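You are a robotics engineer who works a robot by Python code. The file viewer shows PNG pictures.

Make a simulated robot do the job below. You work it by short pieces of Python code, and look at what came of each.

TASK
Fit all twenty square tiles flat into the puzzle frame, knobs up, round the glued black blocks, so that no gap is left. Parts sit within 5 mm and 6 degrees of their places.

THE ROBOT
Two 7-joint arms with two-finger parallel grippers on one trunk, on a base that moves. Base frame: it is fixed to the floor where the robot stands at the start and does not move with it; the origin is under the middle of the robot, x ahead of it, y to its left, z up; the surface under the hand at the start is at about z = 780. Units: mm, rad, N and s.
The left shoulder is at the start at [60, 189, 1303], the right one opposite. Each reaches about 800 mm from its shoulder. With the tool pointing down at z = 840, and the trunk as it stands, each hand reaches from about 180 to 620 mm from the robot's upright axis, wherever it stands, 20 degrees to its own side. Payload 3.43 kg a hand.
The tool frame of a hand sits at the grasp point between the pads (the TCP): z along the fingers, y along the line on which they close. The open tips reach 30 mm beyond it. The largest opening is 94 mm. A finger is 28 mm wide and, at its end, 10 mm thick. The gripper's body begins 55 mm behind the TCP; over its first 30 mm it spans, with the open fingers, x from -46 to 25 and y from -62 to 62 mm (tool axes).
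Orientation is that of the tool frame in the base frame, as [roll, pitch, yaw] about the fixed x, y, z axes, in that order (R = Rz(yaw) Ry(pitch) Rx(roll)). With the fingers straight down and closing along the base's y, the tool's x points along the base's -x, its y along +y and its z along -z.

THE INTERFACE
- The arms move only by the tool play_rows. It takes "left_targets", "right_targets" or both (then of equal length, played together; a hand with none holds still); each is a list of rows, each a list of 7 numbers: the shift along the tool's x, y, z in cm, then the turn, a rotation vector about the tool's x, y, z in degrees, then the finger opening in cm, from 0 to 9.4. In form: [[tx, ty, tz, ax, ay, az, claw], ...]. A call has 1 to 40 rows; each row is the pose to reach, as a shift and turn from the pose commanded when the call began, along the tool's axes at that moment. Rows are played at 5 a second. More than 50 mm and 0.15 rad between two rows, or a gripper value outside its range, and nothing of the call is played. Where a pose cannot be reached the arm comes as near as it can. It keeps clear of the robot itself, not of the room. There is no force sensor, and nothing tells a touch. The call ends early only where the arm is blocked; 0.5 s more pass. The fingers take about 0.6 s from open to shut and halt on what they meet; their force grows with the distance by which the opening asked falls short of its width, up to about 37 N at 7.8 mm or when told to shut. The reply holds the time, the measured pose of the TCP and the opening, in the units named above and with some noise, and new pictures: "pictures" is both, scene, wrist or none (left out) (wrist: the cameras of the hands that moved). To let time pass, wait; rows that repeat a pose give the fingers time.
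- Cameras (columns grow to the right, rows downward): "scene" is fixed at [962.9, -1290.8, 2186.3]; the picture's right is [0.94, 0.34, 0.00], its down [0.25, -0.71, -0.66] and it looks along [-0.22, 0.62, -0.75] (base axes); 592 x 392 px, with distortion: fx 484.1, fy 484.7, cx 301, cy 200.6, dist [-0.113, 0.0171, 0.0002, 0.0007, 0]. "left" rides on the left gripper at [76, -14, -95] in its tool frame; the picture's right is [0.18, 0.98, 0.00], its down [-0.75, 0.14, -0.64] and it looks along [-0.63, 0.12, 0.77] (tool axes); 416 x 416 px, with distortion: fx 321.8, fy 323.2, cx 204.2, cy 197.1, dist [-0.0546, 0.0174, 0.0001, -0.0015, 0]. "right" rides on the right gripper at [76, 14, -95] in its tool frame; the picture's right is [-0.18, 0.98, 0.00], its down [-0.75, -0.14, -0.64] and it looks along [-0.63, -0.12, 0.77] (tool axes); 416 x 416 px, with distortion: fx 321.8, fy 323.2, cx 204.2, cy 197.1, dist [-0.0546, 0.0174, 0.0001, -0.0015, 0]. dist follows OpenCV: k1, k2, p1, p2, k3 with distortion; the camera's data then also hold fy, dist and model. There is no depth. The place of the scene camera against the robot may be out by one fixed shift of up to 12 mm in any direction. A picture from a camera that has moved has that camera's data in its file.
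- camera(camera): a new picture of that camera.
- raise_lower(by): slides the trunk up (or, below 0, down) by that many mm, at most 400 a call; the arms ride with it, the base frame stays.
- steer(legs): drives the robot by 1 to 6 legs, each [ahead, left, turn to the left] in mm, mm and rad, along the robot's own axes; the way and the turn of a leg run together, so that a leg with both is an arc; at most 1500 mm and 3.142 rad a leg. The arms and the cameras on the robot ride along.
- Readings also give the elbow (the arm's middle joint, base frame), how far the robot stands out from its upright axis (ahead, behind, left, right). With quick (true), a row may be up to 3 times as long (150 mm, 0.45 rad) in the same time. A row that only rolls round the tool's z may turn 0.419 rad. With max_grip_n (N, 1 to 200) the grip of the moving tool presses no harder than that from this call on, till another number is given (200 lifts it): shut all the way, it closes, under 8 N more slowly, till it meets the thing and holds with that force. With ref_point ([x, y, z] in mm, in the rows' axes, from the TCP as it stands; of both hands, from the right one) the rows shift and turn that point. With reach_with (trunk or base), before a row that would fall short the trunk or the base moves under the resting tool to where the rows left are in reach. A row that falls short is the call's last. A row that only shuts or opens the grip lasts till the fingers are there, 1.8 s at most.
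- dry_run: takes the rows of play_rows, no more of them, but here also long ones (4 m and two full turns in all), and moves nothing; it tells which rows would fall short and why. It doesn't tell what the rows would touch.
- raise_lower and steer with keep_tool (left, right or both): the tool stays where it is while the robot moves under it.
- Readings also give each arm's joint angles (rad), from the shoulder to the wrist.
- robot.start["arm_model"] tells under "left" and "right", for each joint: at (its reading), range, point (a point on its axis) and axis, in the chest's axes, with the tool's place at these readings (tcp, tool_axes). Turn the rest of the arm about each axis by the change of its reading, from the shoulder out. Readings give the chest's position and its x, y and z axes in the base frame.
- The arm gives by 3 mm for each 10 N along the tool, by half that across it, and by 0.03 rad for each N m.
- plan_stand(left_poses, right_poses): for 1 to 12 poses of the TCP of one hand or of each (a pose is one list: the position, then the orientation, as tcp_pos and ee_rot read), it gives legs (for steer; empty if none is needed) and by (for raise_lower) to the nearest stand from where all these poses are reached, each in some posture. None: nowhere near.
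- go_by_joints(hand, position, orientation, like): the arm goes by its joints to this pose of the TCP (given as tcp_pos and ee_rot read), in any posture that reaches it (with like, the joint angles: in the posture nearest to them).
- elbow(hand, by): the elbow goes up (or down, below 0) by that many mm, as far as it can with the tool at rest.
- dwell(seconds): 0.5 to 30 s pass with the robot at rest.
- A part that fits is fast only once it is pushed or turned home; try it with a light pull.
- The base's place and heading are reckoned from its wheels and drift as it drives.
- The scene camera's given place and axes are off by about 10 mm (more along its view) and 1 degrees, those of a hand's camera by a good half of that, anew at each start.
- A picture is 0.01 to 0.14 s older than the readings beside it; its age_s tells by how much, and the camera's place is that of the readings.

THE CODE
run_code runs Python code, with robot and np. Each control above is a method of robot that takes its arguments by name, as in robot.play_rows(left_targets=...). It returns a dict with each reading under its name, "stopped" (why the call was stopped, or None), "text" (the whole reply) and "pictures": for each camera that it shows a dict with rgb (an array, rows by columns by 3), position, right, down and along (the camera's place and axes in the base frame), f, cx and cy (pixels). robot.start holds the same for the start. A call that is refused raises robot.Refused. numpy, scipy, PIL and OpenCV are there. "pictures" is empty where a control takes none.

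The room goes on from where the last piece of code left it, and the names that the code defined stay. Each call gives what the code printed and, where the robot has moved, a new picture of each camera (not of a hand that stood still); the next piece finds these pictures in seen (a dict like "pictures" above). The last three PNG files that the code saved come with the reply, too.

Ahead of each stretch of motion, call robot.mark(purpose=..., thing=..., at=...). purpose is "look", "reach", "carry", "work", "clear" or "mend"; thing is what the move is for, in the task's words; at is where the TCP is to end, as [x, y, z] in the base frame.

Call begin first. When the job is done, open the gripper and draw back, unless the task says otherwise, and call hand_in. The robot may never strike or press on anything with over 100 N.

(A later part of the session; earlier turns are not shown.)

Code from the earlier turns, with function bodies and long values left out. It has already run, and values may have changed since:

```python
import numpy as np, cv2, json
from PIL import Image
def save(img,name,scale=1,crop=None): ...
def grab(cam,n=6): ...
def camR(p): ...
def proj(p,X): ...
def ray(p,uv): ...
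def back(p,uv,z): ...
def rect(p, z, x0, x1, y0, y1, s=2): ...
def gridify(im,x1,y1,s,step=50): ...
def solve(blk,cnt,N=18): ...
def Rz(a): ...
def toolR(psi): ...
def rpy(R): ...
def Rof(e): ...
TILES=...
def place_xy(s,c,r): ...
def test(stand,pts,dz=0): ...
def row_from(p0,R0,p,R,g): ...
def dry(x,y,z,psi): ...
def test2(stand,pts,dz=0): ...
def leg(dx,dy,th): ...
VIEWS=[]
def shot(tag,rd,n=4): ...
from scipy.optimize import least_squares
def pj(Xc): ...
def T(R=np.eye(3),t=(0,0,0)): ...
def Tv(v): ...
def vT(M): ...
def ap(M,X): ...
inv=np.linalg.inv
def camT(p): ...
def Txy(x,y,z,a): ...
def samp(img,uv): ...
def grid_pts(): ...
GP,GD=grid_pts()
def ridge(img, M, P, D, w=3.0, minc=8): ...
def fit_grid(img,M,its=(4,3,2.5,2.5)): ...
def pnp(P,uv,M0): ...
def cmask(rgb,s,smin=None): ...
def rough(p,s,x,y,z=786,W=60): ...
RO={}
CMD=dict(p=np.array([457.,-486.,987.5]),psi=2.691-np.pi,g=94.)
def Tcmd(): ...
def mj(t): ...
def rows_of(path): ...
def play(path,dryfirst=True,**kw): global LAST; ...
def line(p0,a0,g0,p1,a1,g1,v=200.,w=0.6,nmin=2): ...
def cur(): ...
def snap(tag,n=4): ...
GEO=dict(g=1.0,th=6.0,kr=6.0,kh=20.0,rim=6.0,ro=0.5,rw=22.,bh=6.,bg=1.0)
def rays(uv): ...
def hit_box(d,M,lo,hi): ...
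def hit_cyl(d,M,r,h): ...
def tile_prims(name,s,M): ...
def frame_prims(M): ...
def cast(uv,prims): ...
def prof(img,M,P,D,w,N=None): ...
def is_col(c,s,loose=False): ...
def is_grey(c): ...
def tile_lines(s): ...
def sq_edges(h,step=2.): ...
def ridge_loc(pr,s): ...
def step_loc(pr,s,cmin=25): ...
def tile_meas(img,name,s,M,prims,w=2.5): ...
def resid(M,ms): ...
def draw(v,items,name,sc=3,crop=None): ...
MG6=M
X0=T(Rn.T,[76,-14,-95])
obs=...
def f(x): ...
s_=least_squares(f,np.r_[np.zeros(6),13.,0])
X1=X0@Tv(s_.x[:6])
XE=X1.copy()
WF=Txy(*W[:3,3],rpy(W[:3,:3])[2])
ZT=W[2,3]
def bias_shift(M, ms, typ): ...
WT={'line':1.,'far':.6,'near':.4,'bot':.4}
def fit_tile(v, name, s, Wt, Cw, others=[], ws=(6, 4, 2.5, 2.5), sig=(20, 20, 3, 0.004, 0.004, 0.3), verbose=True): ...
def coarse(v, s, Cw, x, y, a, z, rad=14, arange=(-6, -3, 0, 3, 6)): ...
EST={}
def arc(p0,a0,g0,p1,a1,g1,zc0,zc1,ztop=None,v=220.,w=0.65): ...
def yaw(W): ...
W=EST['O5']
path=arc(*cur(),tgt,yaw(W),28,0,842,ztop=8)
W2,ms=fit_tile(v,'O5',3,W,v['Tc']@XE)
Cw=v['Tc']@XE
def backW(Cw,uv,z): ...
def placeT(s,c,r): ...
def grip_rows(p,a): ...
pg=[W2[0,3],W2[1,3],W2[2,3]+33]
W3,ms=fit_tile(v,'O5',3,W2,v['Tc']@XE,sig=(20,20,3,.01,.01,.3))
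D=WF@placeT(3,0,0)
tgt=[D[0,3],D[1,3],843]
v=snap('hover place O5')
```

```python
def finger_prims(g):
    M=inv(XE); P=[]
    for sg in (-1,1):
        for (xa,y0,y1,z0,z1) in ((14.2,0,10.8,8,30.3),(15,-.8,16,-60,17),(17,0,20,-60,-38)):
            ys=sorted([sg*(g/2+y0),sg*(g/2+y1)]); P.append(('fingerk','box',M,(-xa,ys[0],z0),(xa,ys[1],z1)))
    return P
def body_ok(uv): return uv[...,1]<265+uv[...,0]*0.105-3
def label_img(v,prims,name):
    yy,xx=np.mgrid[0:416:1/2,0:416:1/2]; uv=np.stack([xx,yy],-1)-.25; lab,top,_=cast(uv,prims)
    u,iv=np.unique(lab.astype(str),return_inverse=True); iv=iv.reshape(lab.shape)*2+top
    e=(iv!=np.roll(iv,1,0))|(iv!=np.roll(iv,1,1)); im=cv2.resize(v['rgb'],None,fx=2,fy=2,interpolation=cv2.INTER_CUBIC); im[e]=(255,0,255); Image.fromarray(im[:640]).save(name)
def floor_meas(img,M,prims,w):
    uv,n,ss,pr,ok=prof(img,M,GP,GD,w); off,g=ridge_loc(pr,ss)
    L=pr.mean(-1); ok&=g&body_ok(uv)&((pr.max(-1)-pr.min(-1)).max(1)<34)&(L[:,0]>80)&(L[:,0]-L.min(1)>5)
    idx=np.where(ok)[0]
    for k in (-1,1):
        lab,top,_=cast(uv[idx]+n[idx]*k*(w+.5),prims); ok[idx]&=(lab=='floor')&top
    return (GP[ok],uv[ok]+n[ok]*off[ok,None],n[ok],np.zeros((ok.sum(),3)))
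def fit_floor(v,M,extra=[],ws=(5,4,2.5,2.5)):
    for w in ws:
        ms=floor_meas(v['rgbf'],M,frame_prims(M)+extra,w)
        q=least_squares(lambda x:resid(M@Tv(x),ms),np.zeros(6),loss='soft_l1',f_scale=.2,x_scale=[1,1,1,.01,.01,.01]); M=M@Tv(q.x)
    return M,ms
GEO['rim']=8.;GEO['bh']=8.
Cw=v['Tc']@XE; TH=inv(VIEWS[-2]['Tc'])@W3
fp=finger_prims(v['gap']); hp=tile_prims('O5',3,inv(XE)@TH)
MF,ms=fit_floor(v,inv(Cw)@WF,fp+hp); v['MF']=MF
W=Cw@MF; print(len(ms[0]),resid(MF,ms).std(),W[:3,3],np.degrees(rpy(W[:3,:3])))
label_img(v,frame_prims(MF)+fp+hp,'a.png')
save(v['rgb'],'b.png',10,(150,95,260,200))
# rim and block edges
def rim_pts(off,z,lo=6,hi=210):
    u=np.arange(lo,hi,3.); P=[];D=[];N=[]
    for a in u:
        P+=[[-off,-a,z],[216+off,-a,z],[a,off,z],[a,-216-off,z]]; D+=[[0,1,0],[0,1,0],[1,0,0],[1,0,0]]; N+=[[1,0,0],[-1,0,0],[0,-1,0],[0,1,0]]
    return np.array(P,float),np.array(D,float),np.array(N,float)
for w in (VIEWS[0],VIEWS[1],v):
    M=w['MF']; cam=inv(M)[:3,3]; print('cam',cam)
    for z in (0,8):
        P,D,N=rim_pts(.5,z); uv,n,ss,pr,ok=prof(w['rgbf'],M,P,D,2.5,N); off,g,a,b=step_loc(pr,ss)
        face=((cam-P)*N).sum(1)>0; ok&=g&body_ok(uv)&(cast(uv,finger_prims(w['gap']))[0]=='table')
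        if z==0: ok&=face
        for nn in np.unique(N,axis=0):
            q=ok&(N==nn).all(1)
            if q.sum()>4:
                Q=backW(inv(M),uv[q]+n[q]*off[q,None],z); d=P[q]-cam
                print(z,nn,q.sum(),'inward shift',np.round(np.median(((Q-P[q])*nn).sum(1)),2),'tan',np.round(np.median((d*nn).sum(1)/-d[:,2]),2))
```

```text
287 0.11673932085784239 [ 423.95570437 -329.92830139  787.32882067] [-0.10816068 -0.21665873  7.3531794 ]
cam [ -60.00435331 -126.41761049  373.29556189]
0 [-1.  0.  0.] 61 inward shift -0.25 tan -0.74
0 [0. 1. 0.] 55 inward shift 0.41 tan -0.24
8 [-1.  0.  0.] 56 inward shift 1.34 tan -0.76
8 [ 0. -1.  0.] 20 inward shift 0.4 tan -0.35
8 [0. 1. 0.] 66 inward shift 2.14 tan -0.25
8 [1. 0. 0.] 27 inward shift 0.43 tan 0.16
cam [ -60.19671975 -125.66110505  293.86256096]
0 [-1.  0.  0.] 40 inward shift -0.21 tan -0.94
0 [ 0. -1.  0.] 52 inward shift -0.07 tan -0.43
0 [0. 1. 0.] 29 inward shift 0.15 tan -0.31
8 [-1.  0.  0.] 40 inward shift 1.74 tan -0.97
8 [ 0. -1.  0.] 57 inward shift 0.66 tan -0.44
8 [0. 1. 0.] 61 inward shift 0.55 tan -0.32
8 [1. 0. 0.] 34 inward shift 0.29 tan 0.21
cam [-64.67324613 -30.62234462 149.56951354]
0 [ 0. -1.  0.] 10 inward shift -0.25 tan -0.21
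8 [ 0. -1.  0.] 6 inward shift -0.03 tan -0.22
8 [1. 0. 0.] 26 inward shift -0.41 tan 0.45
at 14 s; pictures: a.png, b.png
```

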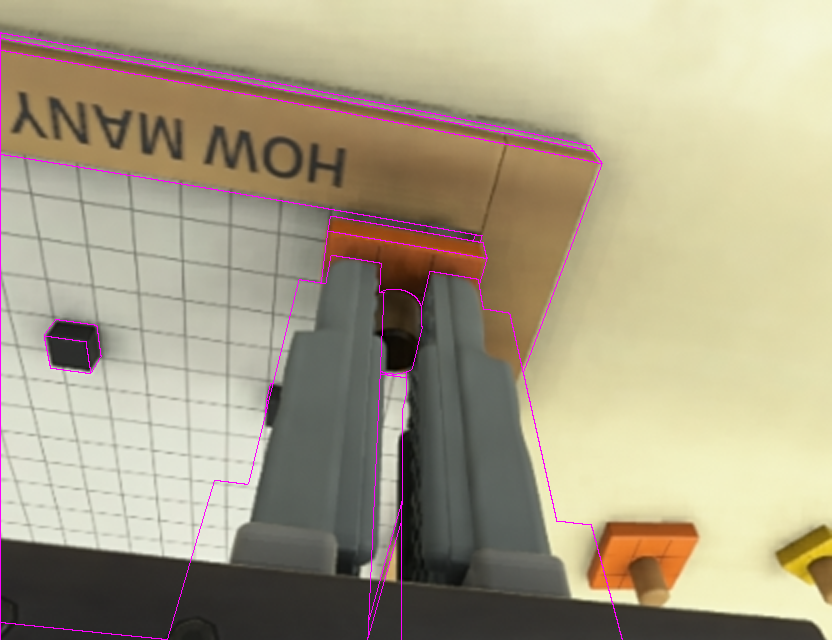

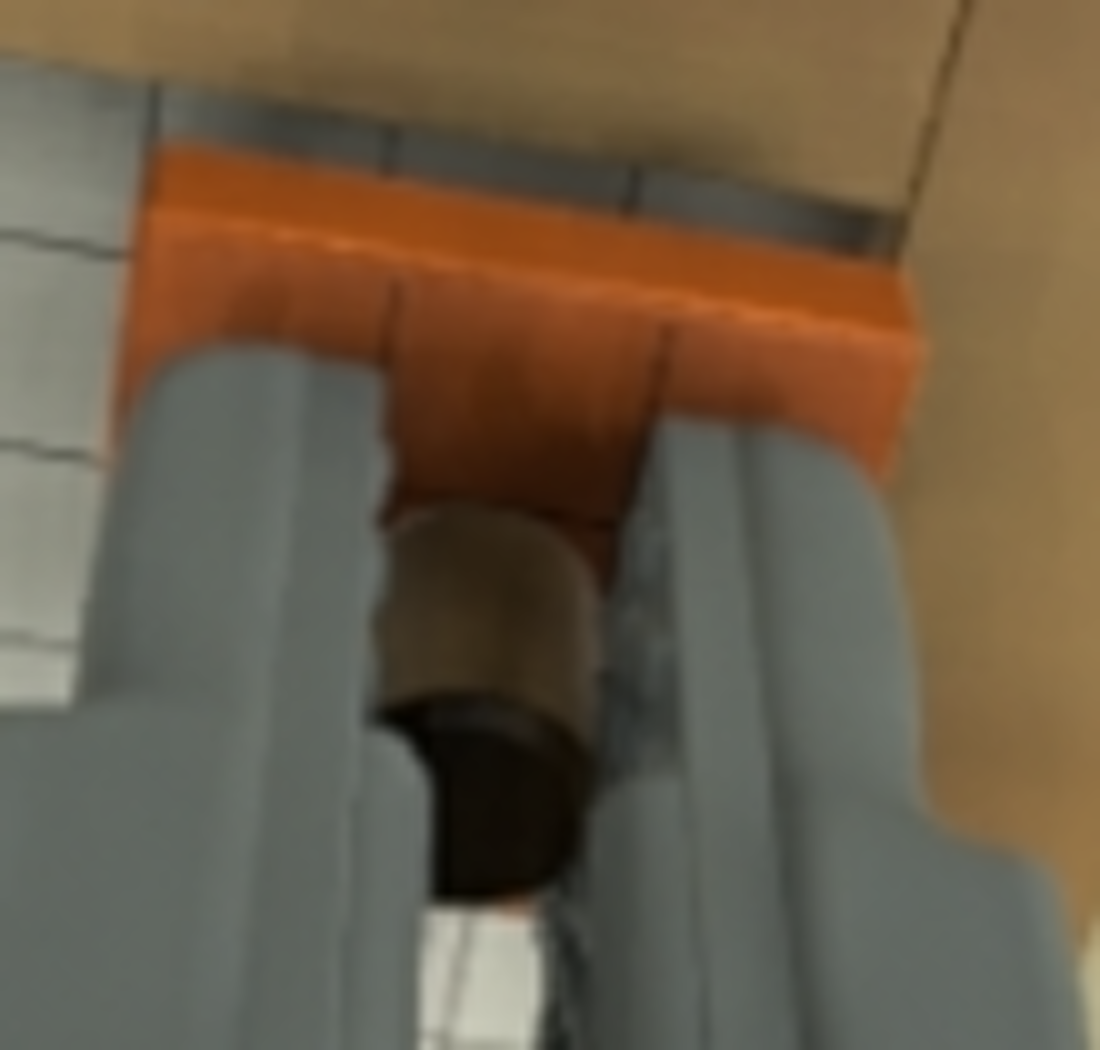

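```python
def edge_stats(v,name,s,Wt,others):
    Cw=v['Tc']@XE; old=dict(WT); WT.update(far=.05,near=.05,bot=.05)
    W,ms=fit_tile(v,name,s,Wt,Cw,others,sig=(20,20,5,.003,.003,.3)); WT.update(old)
    M=inv(Cw)@W; cam=inv(M)[:3,3]; ms=tile_meas(v['rgbf'],name,s,M,tile_prims(name,s,M)+others,2.5)
    for k in ('far','near','bot'):
        P,m,n,N=ms[k]
        for nn in np.unique(np.round(N),axis=0):
            q=(np.round(N)==nn).all(1)
            if q.sum()<4: continue
            Q=backW(inv(M),m[q],P[q][0,2]); d=P[q]-cam
            print('   ',k,nn,q.sum(),'outward mm',np.round(np.median((Q-P[q])@nn),2),'tan',np.round(np.median(d@nn/-d[:,2]),2))
    return W
tags={w['tag']:w for w in VIEWS}
for tg,k,s in (('hover O5','G6',4),('hover O5','B5',5),('hover O5','O3',3),('at O5','O5',3),('at O5','G6',4),('grip O5','G6',4),('hover place O5','O3',3)):
    w=tags[tg]; print(tg); edge_stats(w,k,s,EST[k],finger_prims(w['gap']))
```

```text
hover O5
G6 [ 377.41 -146.02  788.24] [-0.02  0.12 10.49] {'line': (79, 0.06), 'far': (38, 0.16), 'near': (22, 0.14), 'bot': (22, 0.34)}
    far [0. 1. 0.] 16 outward mm -0.65 tan 0.68
    far [1. 0. 0.] 22 outward mm -0.33 tan 0.34
    near [-0. -1.  0.] 22 outward mm -0.02 tan -0.42
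    bot [-0. -1.  0.] 21 outward mm -0.16 tan -0.4
hover O5
B5 [457.34 -74.12 788.71] [ 0.04 -0.01  5.57] {'line': (116, 0.08), 'far': (47, 0.28), 'near': (48, 0.52), 'bot': (51, 0.12)}
    far [0. 1. 0.] 19 outward mm -0.98 tan 1.08
    far [1. 0. 0.] 28 outward mm -0.85 tan 0.8
    near [-1.  0.  0.] 21 outward mm 0.52 tan -0.48
    near [-0. -1.  0.] 27 outward mm 0.24 tan -0.75
    bot [-1.  0.  0.] 23 outward mm -0.42 tan -0.46
    bot [-0. -1.  0.] 28 outward mm -0.49 tan -0.72
hover O5
O3 [ 531.71 -215.89  791.8 ] [ 0.16 -0.12 15.33] {'line': (11, 0.15), 'far': (21, 0.28), 'near': (11, 0.35), 'bot': (11, 0.35)}
    far [0. 1. 0.] 16 outward mm -0.11 tan 0.02
    far [1. 0. 0.] 5 outward mm -1.17 tan 1.09
    near [-1.  0.  0.] 11 outward mm 0.34 tan -0.89
    bot [-1.  0.  0.] 11 outward mm -0.96 tan -0.85
at O5
O5 [ 366.9  -208.97  786.9 ] [-0.09 -0.07 15.95] {'line': (21, 0.09), 'far': (12, 0.16), 'near': (1, 1.08), 'bot': (16, 0.16)}
    far [1. 0. 0.] 10 outward mm -0.6 tan 0.77
    bot [-1.  0.  0.] 16 outward mm -0.33 tan -0.47
at O5
G6 [ 377.37 -144.42  787.42] [-0.13  0.02 10.58] {'line': (36, 0.07), 'far': (25, 0.26), 'near': (13, 1.06), 'bot': (19, 0.3)}
    far [0. 1. 0.] 22 outward mm -0.77 tan 0.84
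    near [-1.  0.  0.] 13 outward mm 0.62 tan -0.62
    bot [-1.  0.  0.] 19 outward mm -0.31 tan -0.58
grip O5
G6 [ 377.23 -144.05  786.6 ] [-0.07  0.03 10.52] {'line': (54, 0.08), 'far': (34, 0.31), 'near': (18, 0.9), 'bot': (23, 0.4)}
    far [0. 1. 0.] 22 outward mm -0.82 tan 0.83
    far [1. 0. 0.] 12 outward mm -0.83 tan 0.99
    near [-1.  0.  0.] 13 outward mm 0.61 tan -0.62
    near [-0. -1.  0.] 5 outward mm -0.0 tan -0.46
    bot [-1.  0.  0.] 22 outward mm -0.23 tan -0.58
hover place O5
O3 [ 536.4  -213.01  788.17] [ 1.000e-02 -2.100e-01  1.564e+01] {'line': (18, 0.13), 'far': (21, 0.4), 'near': (21, 0.87), 'bot': (21, 0.16)}
    far [0. 1. 0.] 16 outward mm -0.95 tan 0.81
    far [1. 0. 0.] 5 outward mm -1.32 tan 1.51
    near [-1.  0.  0.] 16 outward mm 1.2 tan -1.28
    near [-0. -1.  0.] 5 outward mm 0.3 tan -0.57
    bot [-1.  0.  0.] 16 outward mm -0.57 tan -1.21
    bot [-0. -1.  0.] 5 outward mm -0.37 tan -0.54
at 14 s; pictures: none, as the robot has not moved
```

```python
def bias_shift(M,ms,typ):
    P,m,n,N=ms
    if typ=='line' or len(P)==0: return ms
    cam=inv(M)[:3,3]; d=P-cam; tn=(d*N).sum(1)/-d[:,2]
    k={'far':-.05-.85*tn,'bot':.57*tn,'near':-.85*tn-.1}[typ]
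    return (P+N*k[:,None],m,n,N)
WT.update(near=.05,far=.6,bot=.5)
GEO['rim']=6.3
def tile_lines(s):
    P=[];D=[]
    for i in range(1,s):
        for j in range(s):
            for f in (.2,.32,.44,.56,.68,.8):
                a=(i-s/2)*12;b=(j+f-s/2)*12
                P+= [[a,b,0],[b,a,0]]; D+=[[0,1,0],[1,0,0]]
    return np.array(P,float),np.array(D,float)
def sq_edges(h,step=1.2):
    u=np.linspace(-h+1.8,h-1.8,max(3,int((2*h-3.6)/step)+1)); P=[];D=[];N=[]
    for k in range(4):
        R=Rz(k*np.pi/2)
        for b in u: P.append(R@[h,b,0]);D.append(R@[0,1,0]);N.append(R@[1,0,0])
    return np.array(P),np.array(D),np.array(N)
w=tags['at O5']; Wa,_=fit_tile(w,'O5',3,W2,w['Tc']@XE,finger_prims(w['gap']),sig=(20,20,3,.003,.003,.3)); print((inv(w['Tc'])@Wa)[:3,3])
w=tags['grip O5']; Wg,_=fit_tile(w,'G6',4,EST['G6'],w['Tc']@XE,finger_prims(w['gap']),sig=(20,20,3,.003,.003,.3))
Wb,_=fit_tile(w,'O5',3,Txy(*Wa[:2,3],Wg[2,3],yaw(Wa)),w['Tc']@XE,finger_prims(w['gap']),sig=(20,20,.5,.003,.003,.3)); TH=inv(w['Tc'])@Wb; print(TH[:3,3])
for sz in (.1,.5,3):
    Wh,ms=fit_tile(v,'O5',3,v['Tc']@TH,v['Tc']@XE,fp+frame_prims(MF),ws=(3,2.5,2.5),sig=(2,2,sz,.004,.004,.05))
    E=inv(placeT(3,0,0))@inv(v['Tc']@XE@MF)@Wh; print('in tool',np.round((inv(v['Tc'])@Wh)[:3,3],2),'vs place',np.round(E[:3,3],2),np.round(np.degrees(rpy(E[:3,:3])),2))
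draw(v,[(m[1],c) for m,c in zip(ms.values(),[(255,255,0),(0,255,0),(0,0,255),(255,0,255)])],'a.png',10,(150,95,260,200))
```

```text
O5 [ 367.05 -208.91  786.68] [-0.21 -0.32 15.87] {'line': (31, 0.08), 'far': (17, 0.09), 'near': (0, 0), 'bot': (27, 0.08)}
[-0.94241413  1.84450027 34.61955886]
G6 [ 377.1  -144.21  786.78] [-2.100e-01 -1.000e-02  1.046e+01] {'line': (80, 0.07), 'far': (57, 0.06), 'near': (31, 0.36), 'bot': (39, 0.11)}
O5 [ 366.57 -209.19  787.1 ] [-0.03  0.   15.79] {'line': (6, 0.06), 'far': (5, 0.27), 'near': (5, 0.56), 'bot': (27, 0.08)}
[ 0.32631177 -0.10844885 32.83197183]
O5 [ 441.7  -345.4   810.16] [-0.06 -0.01  7.75] {'line': (6, 0.06), 'far': (3, 0.12), 'near': (0, 0), 'bot': (1, 0.0)}
in tool [ 3.000e-01 -3.000e-02  3.284e+01] vs place [-2.29  0.34 14.74] [0.05 0.21 0.4 ]
O5 [ 441.72 -345.41  810.07] [-0.05 -0.    7.67] {'line': (6, 0.06), 'far': (3, 0.1), 'near': (0, 0), 'bot': (1, 0.0)}
in tool [ 0.29 -0.04 32.93] vs place [-2.28  0.32 14.65] [0.06 0.22 0.32]
O5 [ 441.74 -345.41  810.02] [-0.04  0.    7.64] {'line': (6, 0.06), 'far': (3, 0.09), 'near': (0, 0), 'bot': (1, 0.0)}
in tool [ 0.27 -0.04 32.98] vs place [-2.26  0.32 14.6 ] [0.07 0.22 0.28]
at 14 s; pictures: a.png
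```

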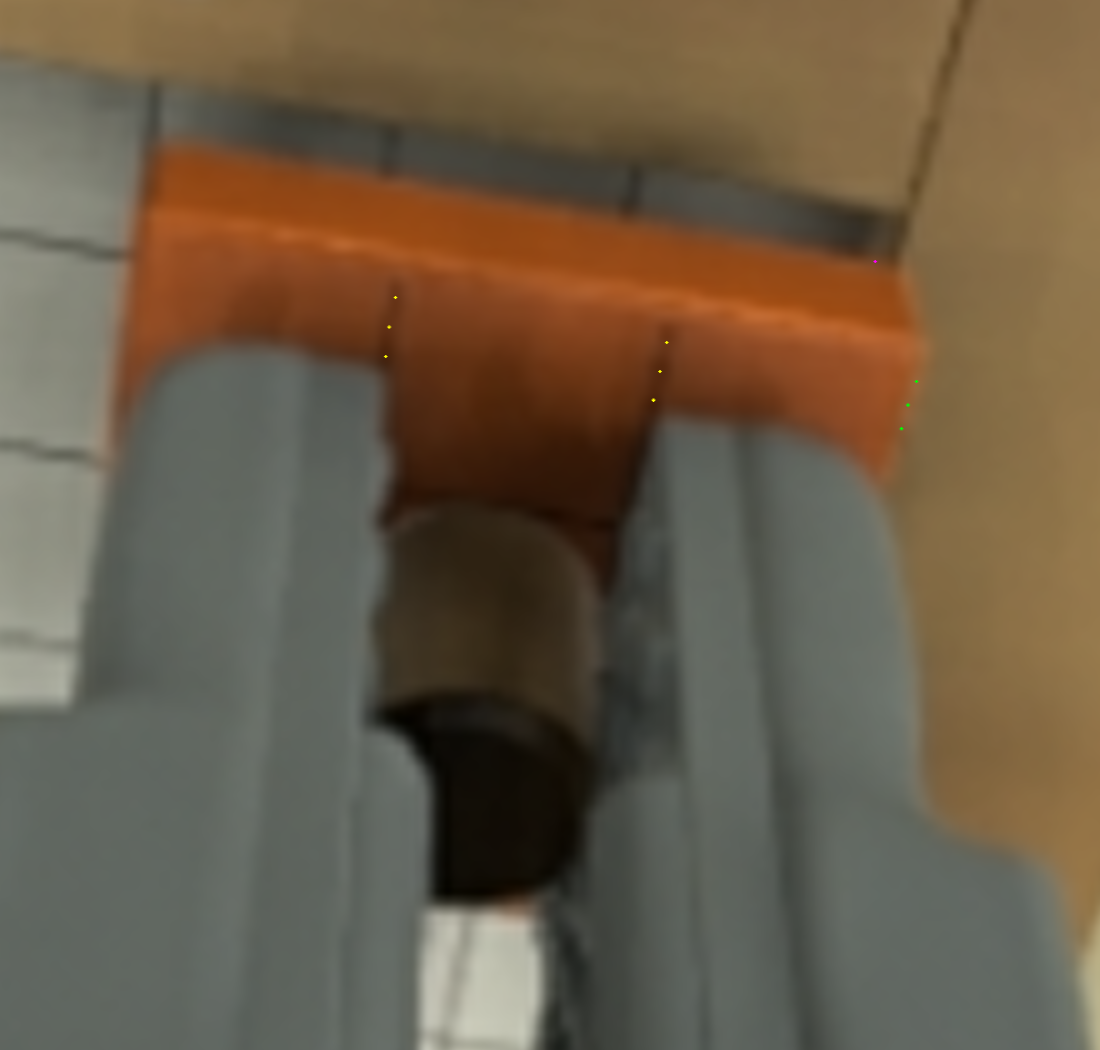

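```python
def is_grey(c): return np.zeros(c.shape[:-1],bool)
_prof=prof
def prof(img,M,P,D,w,N=None):
    uv,n,s,pr,ok=_prof(img,M,P,D,w,N); return uv,n,s,pr,ok&body_ok(uv)
PLACED={}   # name -> (s, pose in frame)
def placed_prims(MF): return [p for k,(s,F) in PLACED.items() for p in tile_prims(k,s,MF@F)]
def measure(v,name,s,TH,MF0,sz=.3,ws=(4,3,2.5,2.5)):
    fp=finger_prims(v['gap']); hp=tile_prims(name,s,inv(XE)@TH)
    MF,ms=fit_floor(v,MF0,fp+hp+placed_prims(MF0),ws); v['MF']=MF
    Wf=v['Tc']@XE@MF; print('frame',len(ms[0]),round(resid(MF,ms).std(),2),np.round(Wf[:3,3],2),np.round(np.degrees(rpy(Wf[:3,:3])),2))
    Wh,ms=fit_tile(v,name,s,v['Tc']@TH,v['Tc']@XE,fp+frame_prims(MF)+placed_prims(MF),ws=(3,2.5,2.5),sig=(2,2,sz,.004,.004,.05))
    return Wf,inv(v['Tc'])@Wh,inv(Wf)@Wh
def show(E,lab=''): print(lab,np.round(E[:3,3],2),np.round(np.degrees(rpy(E[:3,:3])),2))
Wf,TH2,F=measure(v,'O5',3,TH,MF); show(TH2,'in tool'); show(inv(placeT(3,0,0))@F,'vs place')
def goal(Wf,TH,Ft):
    """TCP position and yaw that put the held tile at Ft (frame coords), the tool staying upright."""
    Wt=Wf@Ft; dpsi=yaw(Wt)-yaw(Tcmd()@TH); a=CMD['psi']+dpsi
    return Wt[:3,3]-toolR(a)@TH[:3,3],a
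Pl=placeT(3,0,0); G=lambda dx,dy,dz:goal(Wf,TH2,Pl@T(t=(dx,dy,dz)))+(4,)
path=[G(.5,-1,13),G(1.6,-1.6,9),G(1.6,-1.6,4.5),G(1.2,-1.2,1.8),G(.15,-.15,1.2)]
play(path)
v=snap('low O5'); save(v['rgb'],'a.png',5,(100,60,310,220))
Wf,TH3,F=measure(v,'O5',3,TH2,inv(v['Tc']@XE)@Wf); show(TH3,'in tool'); show(inv(Pl)@F,'vs place')
```

```text
frame 287 0.12 [ 423.96 -329.93  787.33] [-0.11 -0.22  7.35]
O5 [ 441.59 -345.53  810.35] [-0.09  0.03  7.5 ] {'line': (6, 0.08), 'far': (9, 0.13), 'near': (0, 0), 'bot': (22, 0.05)}
in tool [ 0.43 -0.13 32.65] [ 1.7991e+02 -3.0000e-02 -1.7995e+02]
vs place [-2.42  0.23 14.93] [0.01 0.24 0.14]
t 15.0 rows 5 cmd [ 444.7 -345.4  829.3] 7.4 err [-0.8  1.   1.5] [0.    0.002 0.003] gap 10.7 stopped None
frame 235 0.1 [ 422.62 -330.25  785.82] [-0.03 -0.22  7.21]
O5 [ 443.93 -345.92  797.09] [-0.12  0.07  6.46] {'line': (6, 0.12), 'far': (5, 0.27), 'near': (10, 0.3), 'bot': (0, 0)}
in tool [ 0.78 -0.41 32.18] [ 1.7988e+02 -7.0000e-02 -1.7906e+02]
vs place [ 1.21 -0.22  3.2 ] [-0.09  0.29 -0.75]
at 15 s; pictures: scene, left, a.png
```

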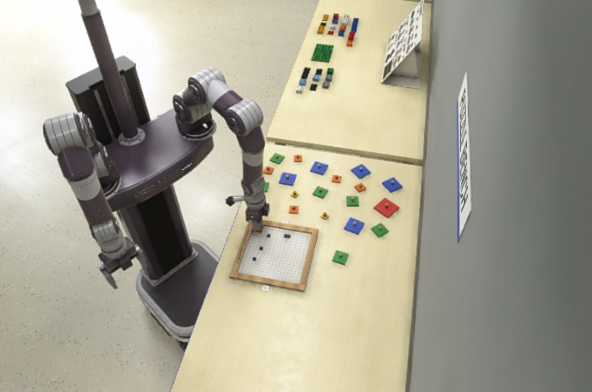

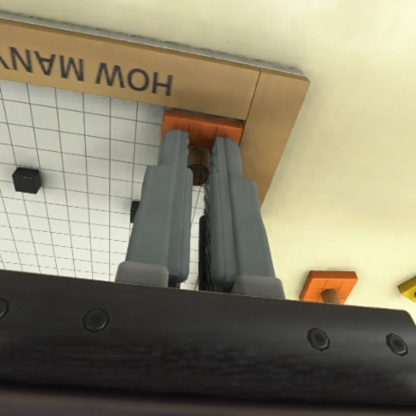

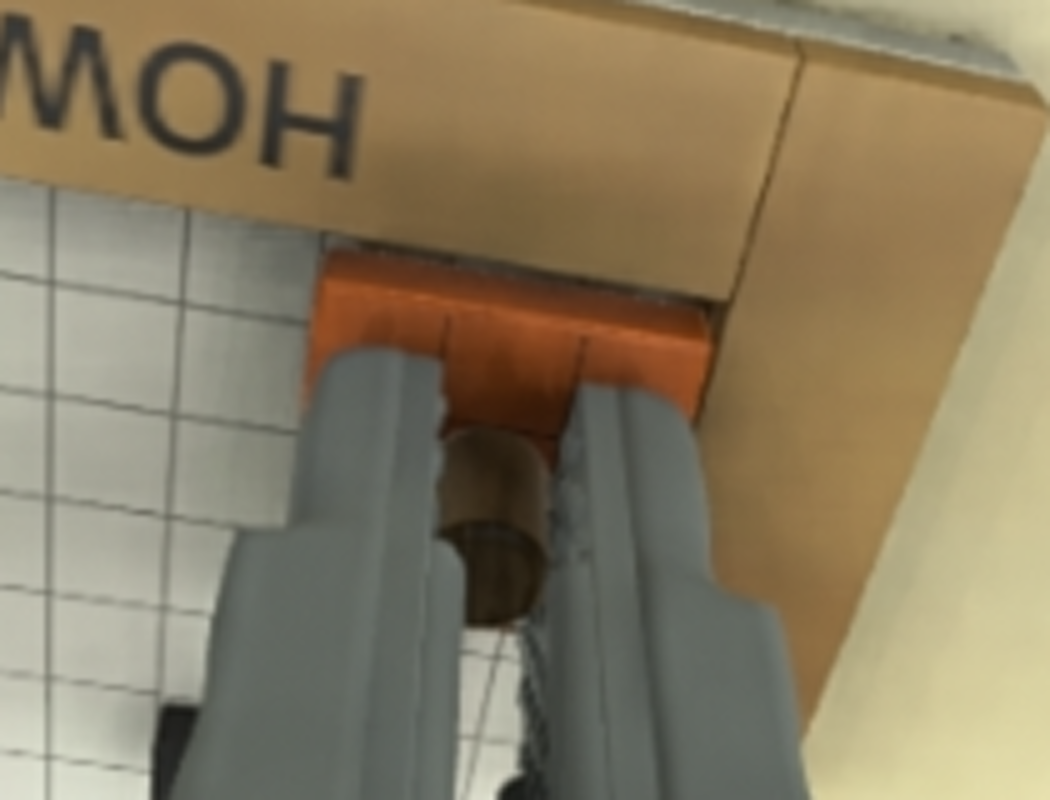

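```python
F2=inv(Wf)@v['Tc']@TH2; show(inv(Pl)@F2,'with old in-hand')
a=VIEWS[-2]['rgb'][105:150,155:250];b=v['rgb'][105:150,155:250]; save(np.concatenate([a,b],0),'b.png',10)
G=lambda dx,dy,dz:goal(Wf,TH2,Pl@T(t=(dx,dy,dz)))+(4,)
play([G(.1,-.1,1.),G(.1,-.1,-.3)])
v=snap('set O5'); save(v['rgb'],'a.png',5,(100,60,310,220))
Wf,TH3,F=measure(v,'O5',3,TH2,inv(v['Tc']@XE)@Wf); show(TH3,'in tool'); show(inv(Pl)@F,'vs place'); show(inv(Pl)@inv(Wf)@v['Tc']@TH2,'with old in-hand')
```

```text
with old in-hand [1.57 0.06 2.73] [-0.07  0.24  0.15]
t 15.6 rows 2 cmd [ 443.2 -345.8  826.2] 7.3 err [-0.6  0.5  0.4] [ 0.001  0.001 -0.001] gap 10.7 stopped None
frame 223 0.1 [ 422.51 -330.44  784.76] [-0.06 -0.14  7.53]
O5 [ 442.32 -346.45  794.61] [-0.05  0.08  5.83] {'line': (5, 0.15), 'far': (7, 0.93), 'near': (25, 0.54), 'bot': (0, 0)}
in tool [ 0.99 -0.57 31.63] [ 1.7995e+02 -8.0000e-02 -1.7857e+02]
vs place [-0.44 -0.48  1.79] [ 0.01  0.23 -1.71]
with old in-hand [ 0.12 -0.04  0.77] [-0.04  0.17 -0.32]
at 16 s; pictures: scene, b.png, a.png
```

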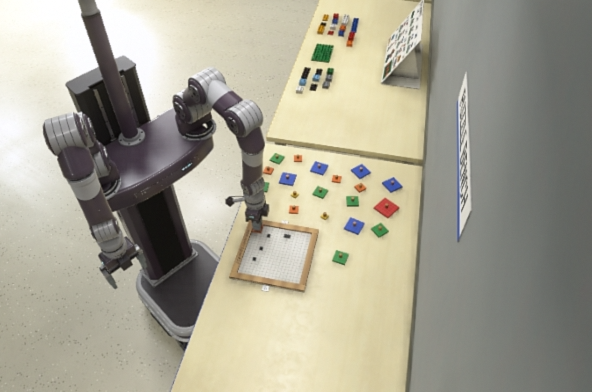

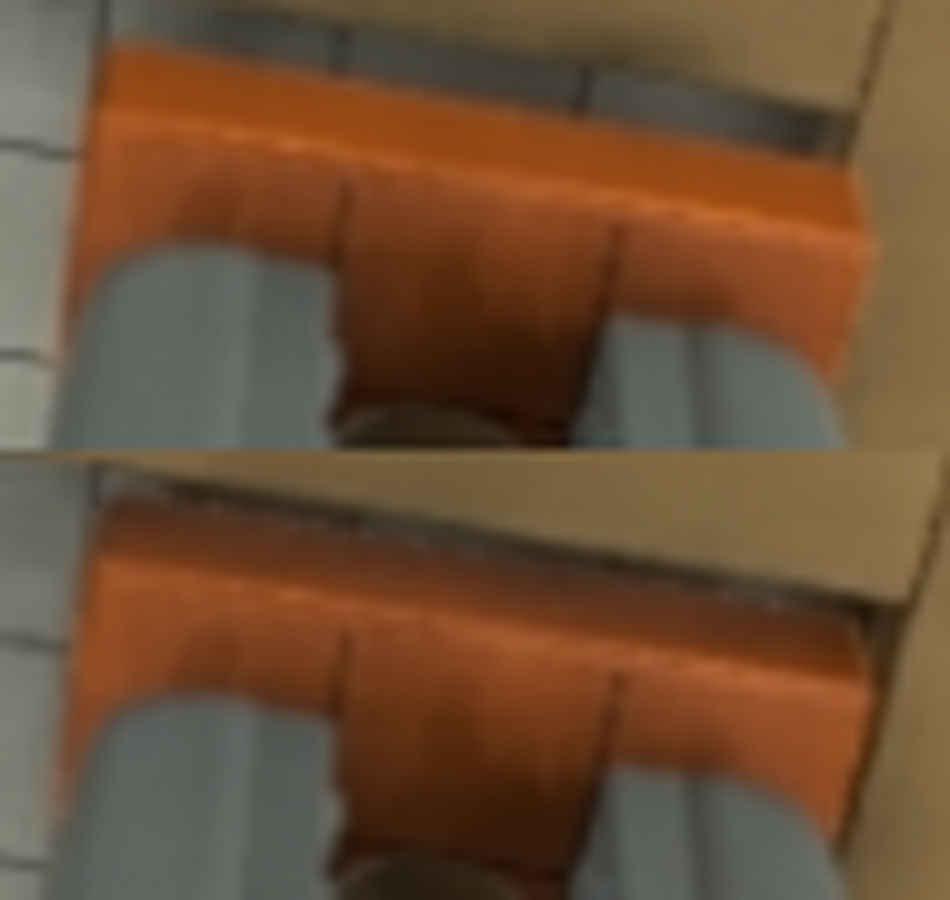

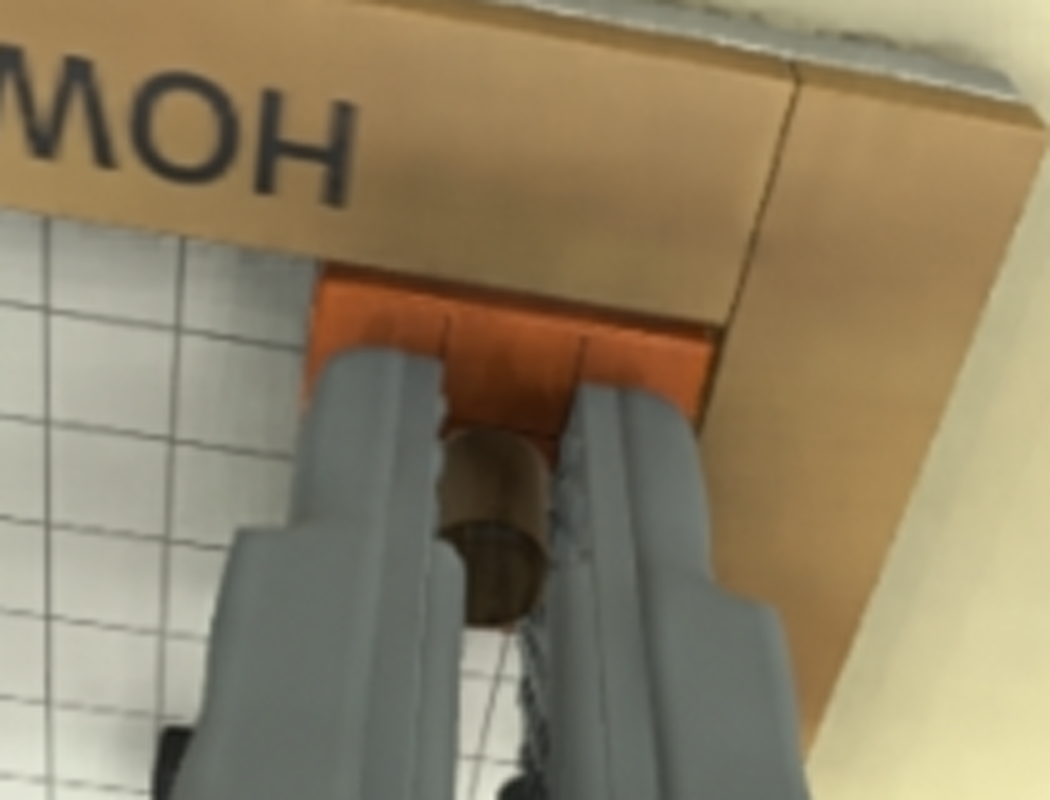

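```python
p,a,g=cur()
robot.mark(purpose="clear",thing="orange tile",at=list(map(float,p)))
play([(p,a,13),(p,a,24)])
v=snap('open O5'); save(v['rgb'],'a.png',5,(100,60,310,220))
def check_placed(v,name,s,Fg,MF0,sig=(2,2,2,.003,.003,.05)):
    fp=finger_prims(v['gap']); oth=[p for k,(s_,F) in PLACED.items() if k!=name for p in tile_prims(k,s_,MF0@F)]
    MF,ms=fit_floor(v,MF0,fp+oth+tile_prims(name,s,MF0@Fg),(4,3,2.5)); v['MF']=MF
    Wf=v['Tc']@XE@MF; print('frame',len(ms[0]),round(resid(MF,ms).std(),2),np.round(Wf[:3,3],2),np.round(np.degrees(rpy(Wf[:3,:3])),2))
    old=dict(WT); WT.update(near=.02,far=.15,bot=.15)
    F,ms=fit_tile(v,name,s,Fg,inv(MF),fp+frame_prims(MF)+oth,ws=(3,2.5,2.5),sig=sig); WT.update(old)
    return Wf,F
Wf,F=check_placed(v,'O5',3,Pl,inv(v['Tc']@XE)@Wf); show(inv(Pl)@F,'vs place')
Wf,F=check_placed(v,'O5',3,Pl,inv(v['Tc']@XE)@Wf,sig=(2,2,.05,.001,.001,.05)); show(inv(Pl)@F,'vs place')
```

```text
t 16.4 rows 2 cmd [ 443.2 -345.8  826.2] 7.3 err [-0.7  1.8  0.9] [ 0.001  0.001 -0.001] gap 24.6 stopped None
frame 212 0.12 [ 422.59 -330.55  787.  ] [-0.09 -0.09  7.53]
O5 [ 18.51 -18.14   7.88] [-0.03 -0.01 -0.27] {'line': (17, 0.05), 'far': (11, 0.25), 'near': (26, 0.15), 'bot': (0, 0)}
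vs place [ 0.51 -0.14 -0.12] [-0.03 -0.01 -0.27]
frame 212 0.12 [ 422.59 -330.55  787.  ] [-0.09 -0.09  7.53]
O5 [ 18.43 -18.15   8.  ] [-0.   -0.   -0.26] {'line': (17, 0.06), 'far': (11, 0.23), 'near': (26, 0.13), 'bot': (0, 0)}
vs place [ 0.43 -0.15 -0.  ] [-0.   -0.   -0.26]
at 16 s; pictures: scene, left, a.png
```

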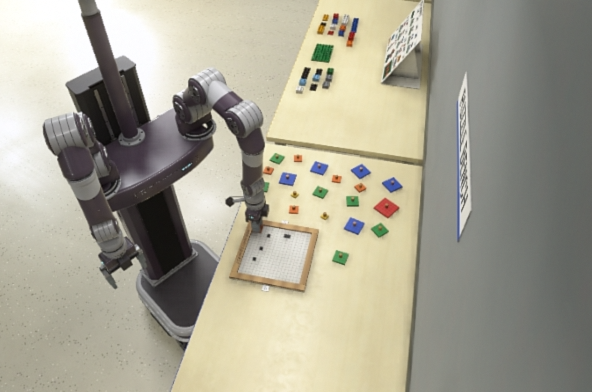

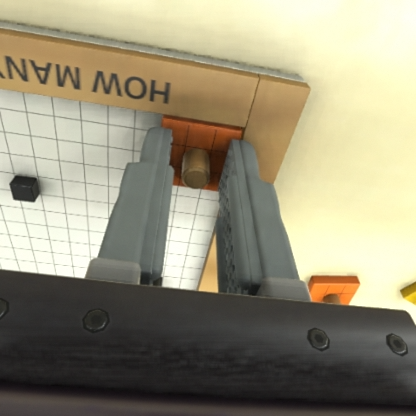

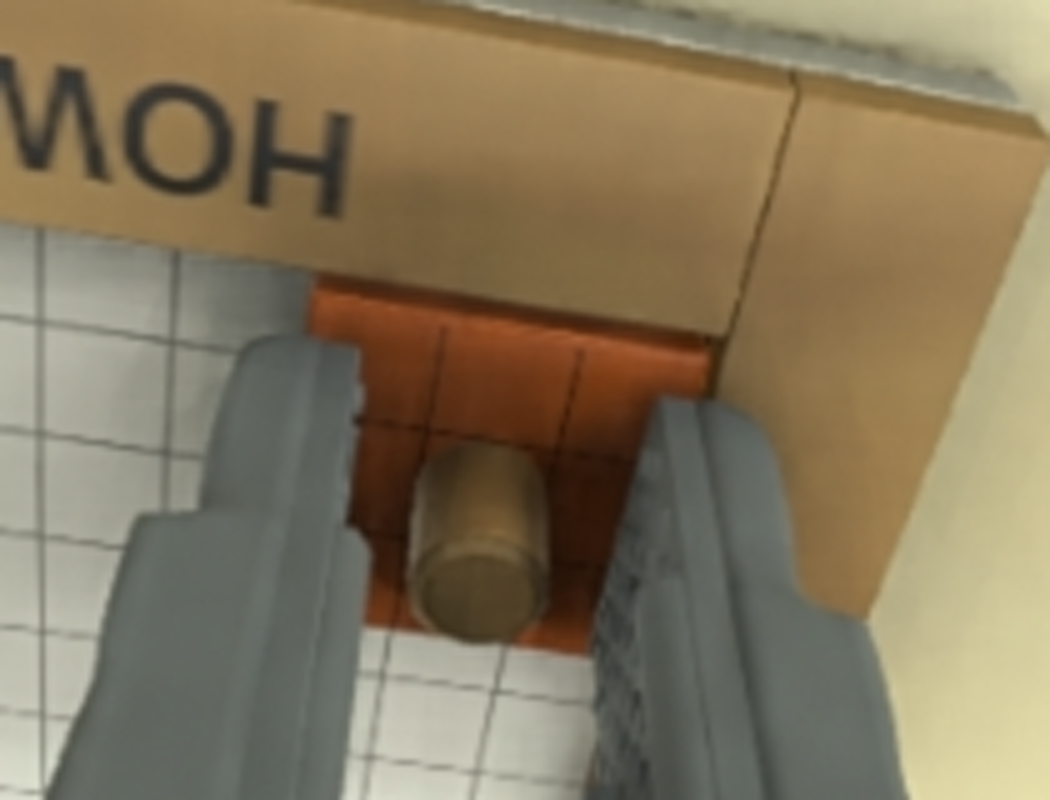

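```python
PLACED['O5']=(3,F); WF=Txy(422.6,-330.4,787.0,np.radians(7.45)); ZT=787.4
def go_hover(name,thing,off=0.,g=28,z=839):
    W=EST[name]; a=yaw(W); a=(a-yaw(WF)+np.pi/4)%(np.pi/2)-np.pi/4+yaw(WF); EST[name]=Txy(*W[:3,3],a)
    tgt=np.r_[W[:2,3]+off*np.array([np.cos(a),np.sin(a)]),z+ZT-787.4]
    robot.mark(purpose="reach",thing=thing,at=[float(tgt[0]),float(tgt[1]),float(ZT+33)])
    play(arc(*cur(),tgt,a,g,WF[2,3]+8+14+30+6,tgt[2]+8,ztop=None))
    return snap('hover '+name)
EST['O3']=Txy(535,-214,ZT,np.radians(15.4))
v=go_hover('O3','orange tile',off=4); save(v['rgb'],'a.png',2.5)
W,ms=fit_tile(v,'O3',3,EST['O3'],v['Tc']@XE,finger_prims(v['gap']),sig=(20,20,3,.003,.003,.3))
LAST=robot.dwell(seconds=0.6); print(LAST['clock'],LAST['left_tcp_pos'])
v=snap('hover2 O3')
W,ms=fit_tile(v,'O3',3,W,v['Tc']@XE,finger_prims(v['gap']),sig=(20,20,3,.003,.003,.3))
```

```text
t 18.4 rows 8 cmd [ 538.9 -212.9  839. ] 15.4 err [-3.   1.1 -0.1] [ 0.006  0.001 -0.005] gap 28.7 stopped None
O3 [ 537.98 -213.35  786.93] [-0.44  0.37 15.51] {'line': (35, 0.11), 'far': (58, 0.12), 'near': (14, 0.59), 'bot': (27, 0.09)}
19.0 [536.0, -211.8, 838.8]
O3 [ 537.84 -213.5   787.1 ] [-0.62  0.5  15.48] {'line': (35, 0.11), 'far': (60, 0.12), 'near': (17, 0.62), 'bot': (27, 0.13)}
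at 19 s; pictures: scene, left, a.png
```

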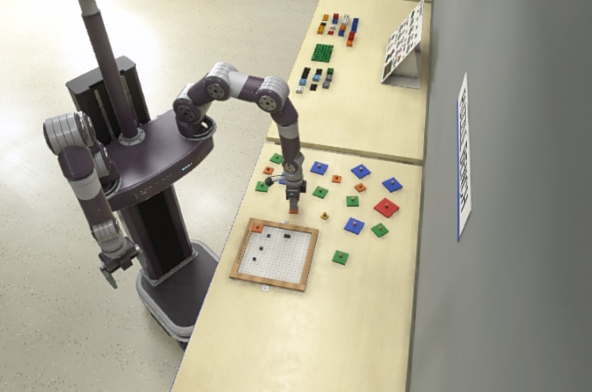

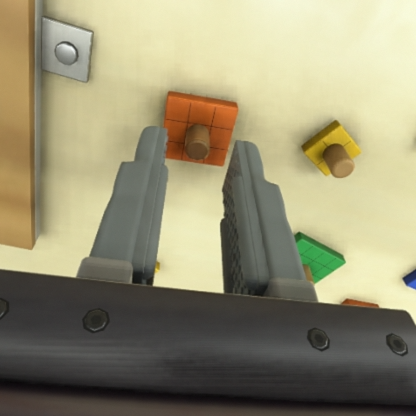

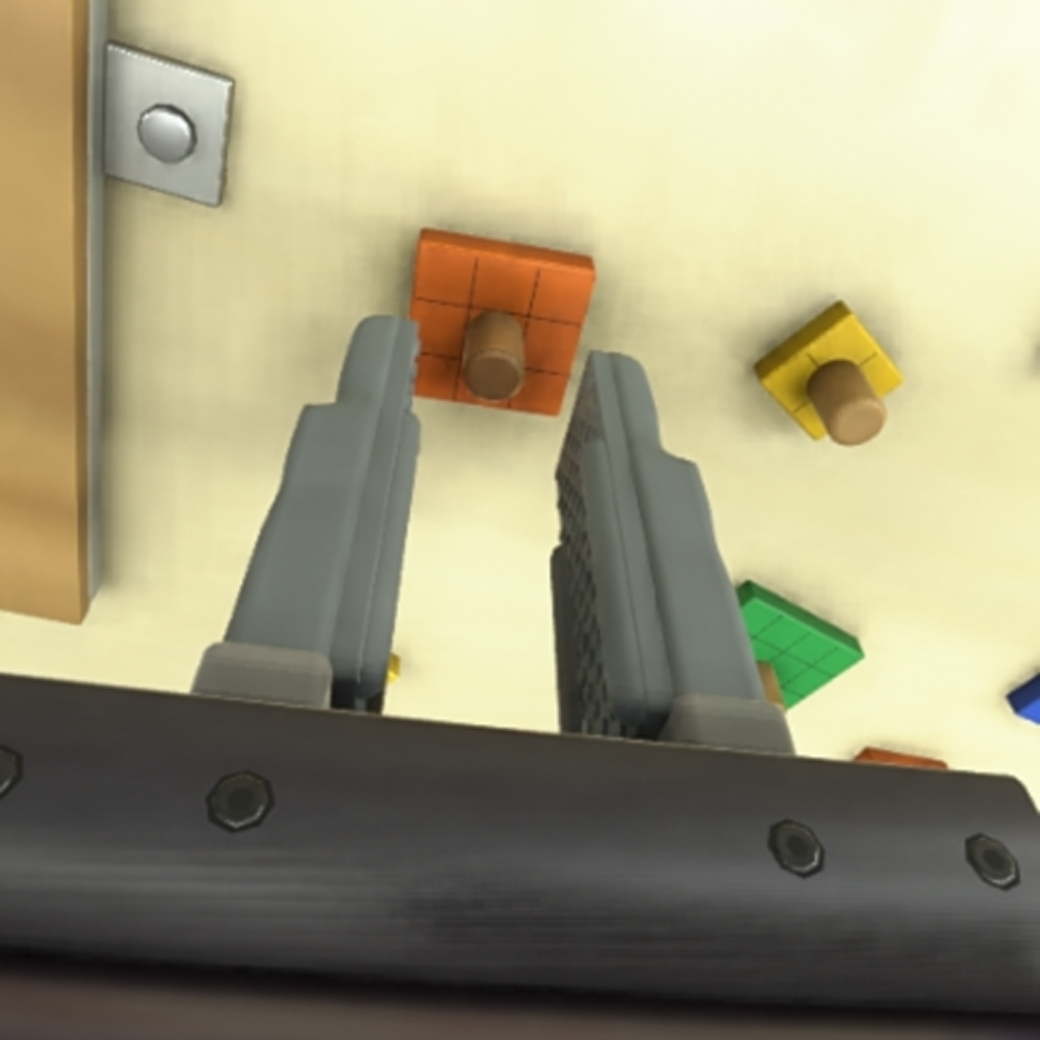

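```python
NAMES={2:'yellow tile',3:'orange tile',4:'green tile',5:'blue tile',6:'red tile'}
def survey(v,names,verbose=True):
    out={}
    for k in names:
        s=TILES[k][0]; Cw=v['Tc']@XE; uv=pj(ap(inv(Cw),EST[k][:3,3]))
        if not (0<uv[0]<416 and 0<uv[1]<290) or ap(inv(Cw),EST[k][:3,3])[2]<20: continue
        c=coarse(v,s,Cw,*EST[k][:2,3],yaw(EST[k]),ZT,rad=10)
        if c[3]<.35: continue
        W,ms=fit_tile(v,k,s,Txy(c[0],c[1],ZT,c[2]),Cw,finger_prims(v['gap']),sig=(20,20,1.,.003,.003,.3),verbose=verbose)
        if len(ms['line'][0])+len(ms['far'][0])+len(ms['bot'][0])>30 and np.std(resid(inv(Cw)@W,ms['far']))<.4: out[k]=W
    return out
for k,(s,x,y) in TILES.items():
    if k not in EST:
        sc=RO[k][0]; a={'Y1':-18.4,'Y2':-15.5}.get(k,sc[2]); EST[k]=Txy(sc[0]-1,sc[1]-26,ZT,np.radians(a))
EST['Y1']=Txy(655,-205,ZT,np.radians(-18.4)); EST['Y2']=Txy(516,-143,ZT,np.radians(-15.5))
EST.update(survey(v,['Y2','G4']))
def grab_tile(name,W,off=0.,dz=0.):
    s=TILES[name][0]; a=yaw(W); pg=np.r_[W[:2,3]+off*np.array([np.cos(a),np.sin(a)]),W[2,3]+33+dz]
    robot.mark(purpose="reach",thing=NAMES[s],at=list(map(float,pg)))
    p0,a0,g0=cur(); mid=lambda u,w_:np.r_[p0[:2]+(pg-p0)[:2]*u,p0[2]+(pg-p0)[2]*w_]
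    play([(mid(.7,.25),a0+(a-a0)*.7,g0),(mid(1,.75),a,24),(pg,a,19),(pg,a,13),(pg,a,4),(pg,a,4)])
    v=snap('grip '+name)
    Wg,ms=fit_tile(v,name,s,W,v['Tc']@XE,finger_prims(v['gap']),sig=(5,5,2,.003,.003,.1)); TH=inv(v['Tc'])@Wg; show(TH,'in tool')
    return v,TH
def carry(name,TH,place,h=11.5):
    s=TILES[name][0]; Ft=placeT(*place); tgt,a=goal(WF,TH,Ft@T(t=(0,0,h))); fin,_=goal(WF,TH,Ft)
    robot.mark(purpose="carry",thing=NAMES[s],at=list(map(float,fin)))
    path=arc(*cur(),tgt,a,4,CMD['p'][2]+20,tgt[2]+18,ztop=12)
    play(path+[path[-1]])
    return snap('hover place '+name)
EST['O3']=W
v,TH=grab_tile('O3',W,off=4); survey(v,['Y2','G4'])
save(v['rgb'],'b.png',5,(100,60,310,220))
assert 9<LAST['left_finger_gap']<13
PL=(3,0,3); v=carry('O3',TH,PL); save(v['rgb'],'a.png',2.5)
Wf,TH2,F=measure(v,'O3',3,TH,inv(v['Tc']@XE)@WF,sz=1); show(TH2,'in tool'); show(inv(placeT(*PL))@F,'vs place')
```

```text
Y2 [ 515.73 -143.11  786.91] [ 1.000e-02 -3.000e-02 -1.821e+01] {'line': (5, 0.06), 'far': (22, 0.07), 'near': (17, 0.15), 'bot': (18, 0.11)}
G4 [605.38 -96.33 785.88] [ 0.03  0.01 -7.88] {'line': (23, 0.09), 'far': (13, 0.09), 'near': (34, 0.29), 'bot': (37, 0.05)}
t 20.9 rows 6 cmd [ 541.7 -212.4  820.1] 15.5 err [-3.5  0.1  1.5] [-0.     0.004 -0.005] gap 10.5 stopped None
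O3 [ 537.61 -213.75  786.62] [-0.69  0.48 15.65] {'line': (12, 0.12), 'far': (12, 0.25), 'near': (9, 0.69), 'bot': (27, 0.11)}
in tool [ 4.3  -0.18 33.48] [179.31  -0.48 179.83]
Y2 [ 515.59 -142.97  787.11] [  0.07  -0.03 -18.12] {'line': (7, 0.06), 'far': (22, 0.13), 'near': (16, 0.18), 'bot': (17, 0.16)}
G4 [ 598.88 -101.33  787.4 ] [ 0.    0.   -7.88] {'line': (0, 0), 'far': (0, 0), 'near': (0, 0), 'bot': (0, 0)}
t 22.7 rows 9 cmd [ 482.7 -340.5  840. ] 7.3 err [0.4 1.4 0.7] [0.004 0.    0.005] gap 10.5 stopped None
frame 342 0.11 [ 421.27 -330.97  786.61] [-0.24 -0.13  7.18]
O3 [ 478.16 -341.25  807.24] [-0.69  0.49  7.87] {'line': (11, 0.07), 'far': (9, 0.26), 'near': (1, 0.76), 'bot': (17, 0.09)}
in tool [ 4.61 -0.14 32.74] [179.31  -0.49 179.41]
vs place [ 1.21  0.6  12.43] [-0.45  0.62  0.69]
at 23 s; pictures: scene, left, b.png, a.png
```

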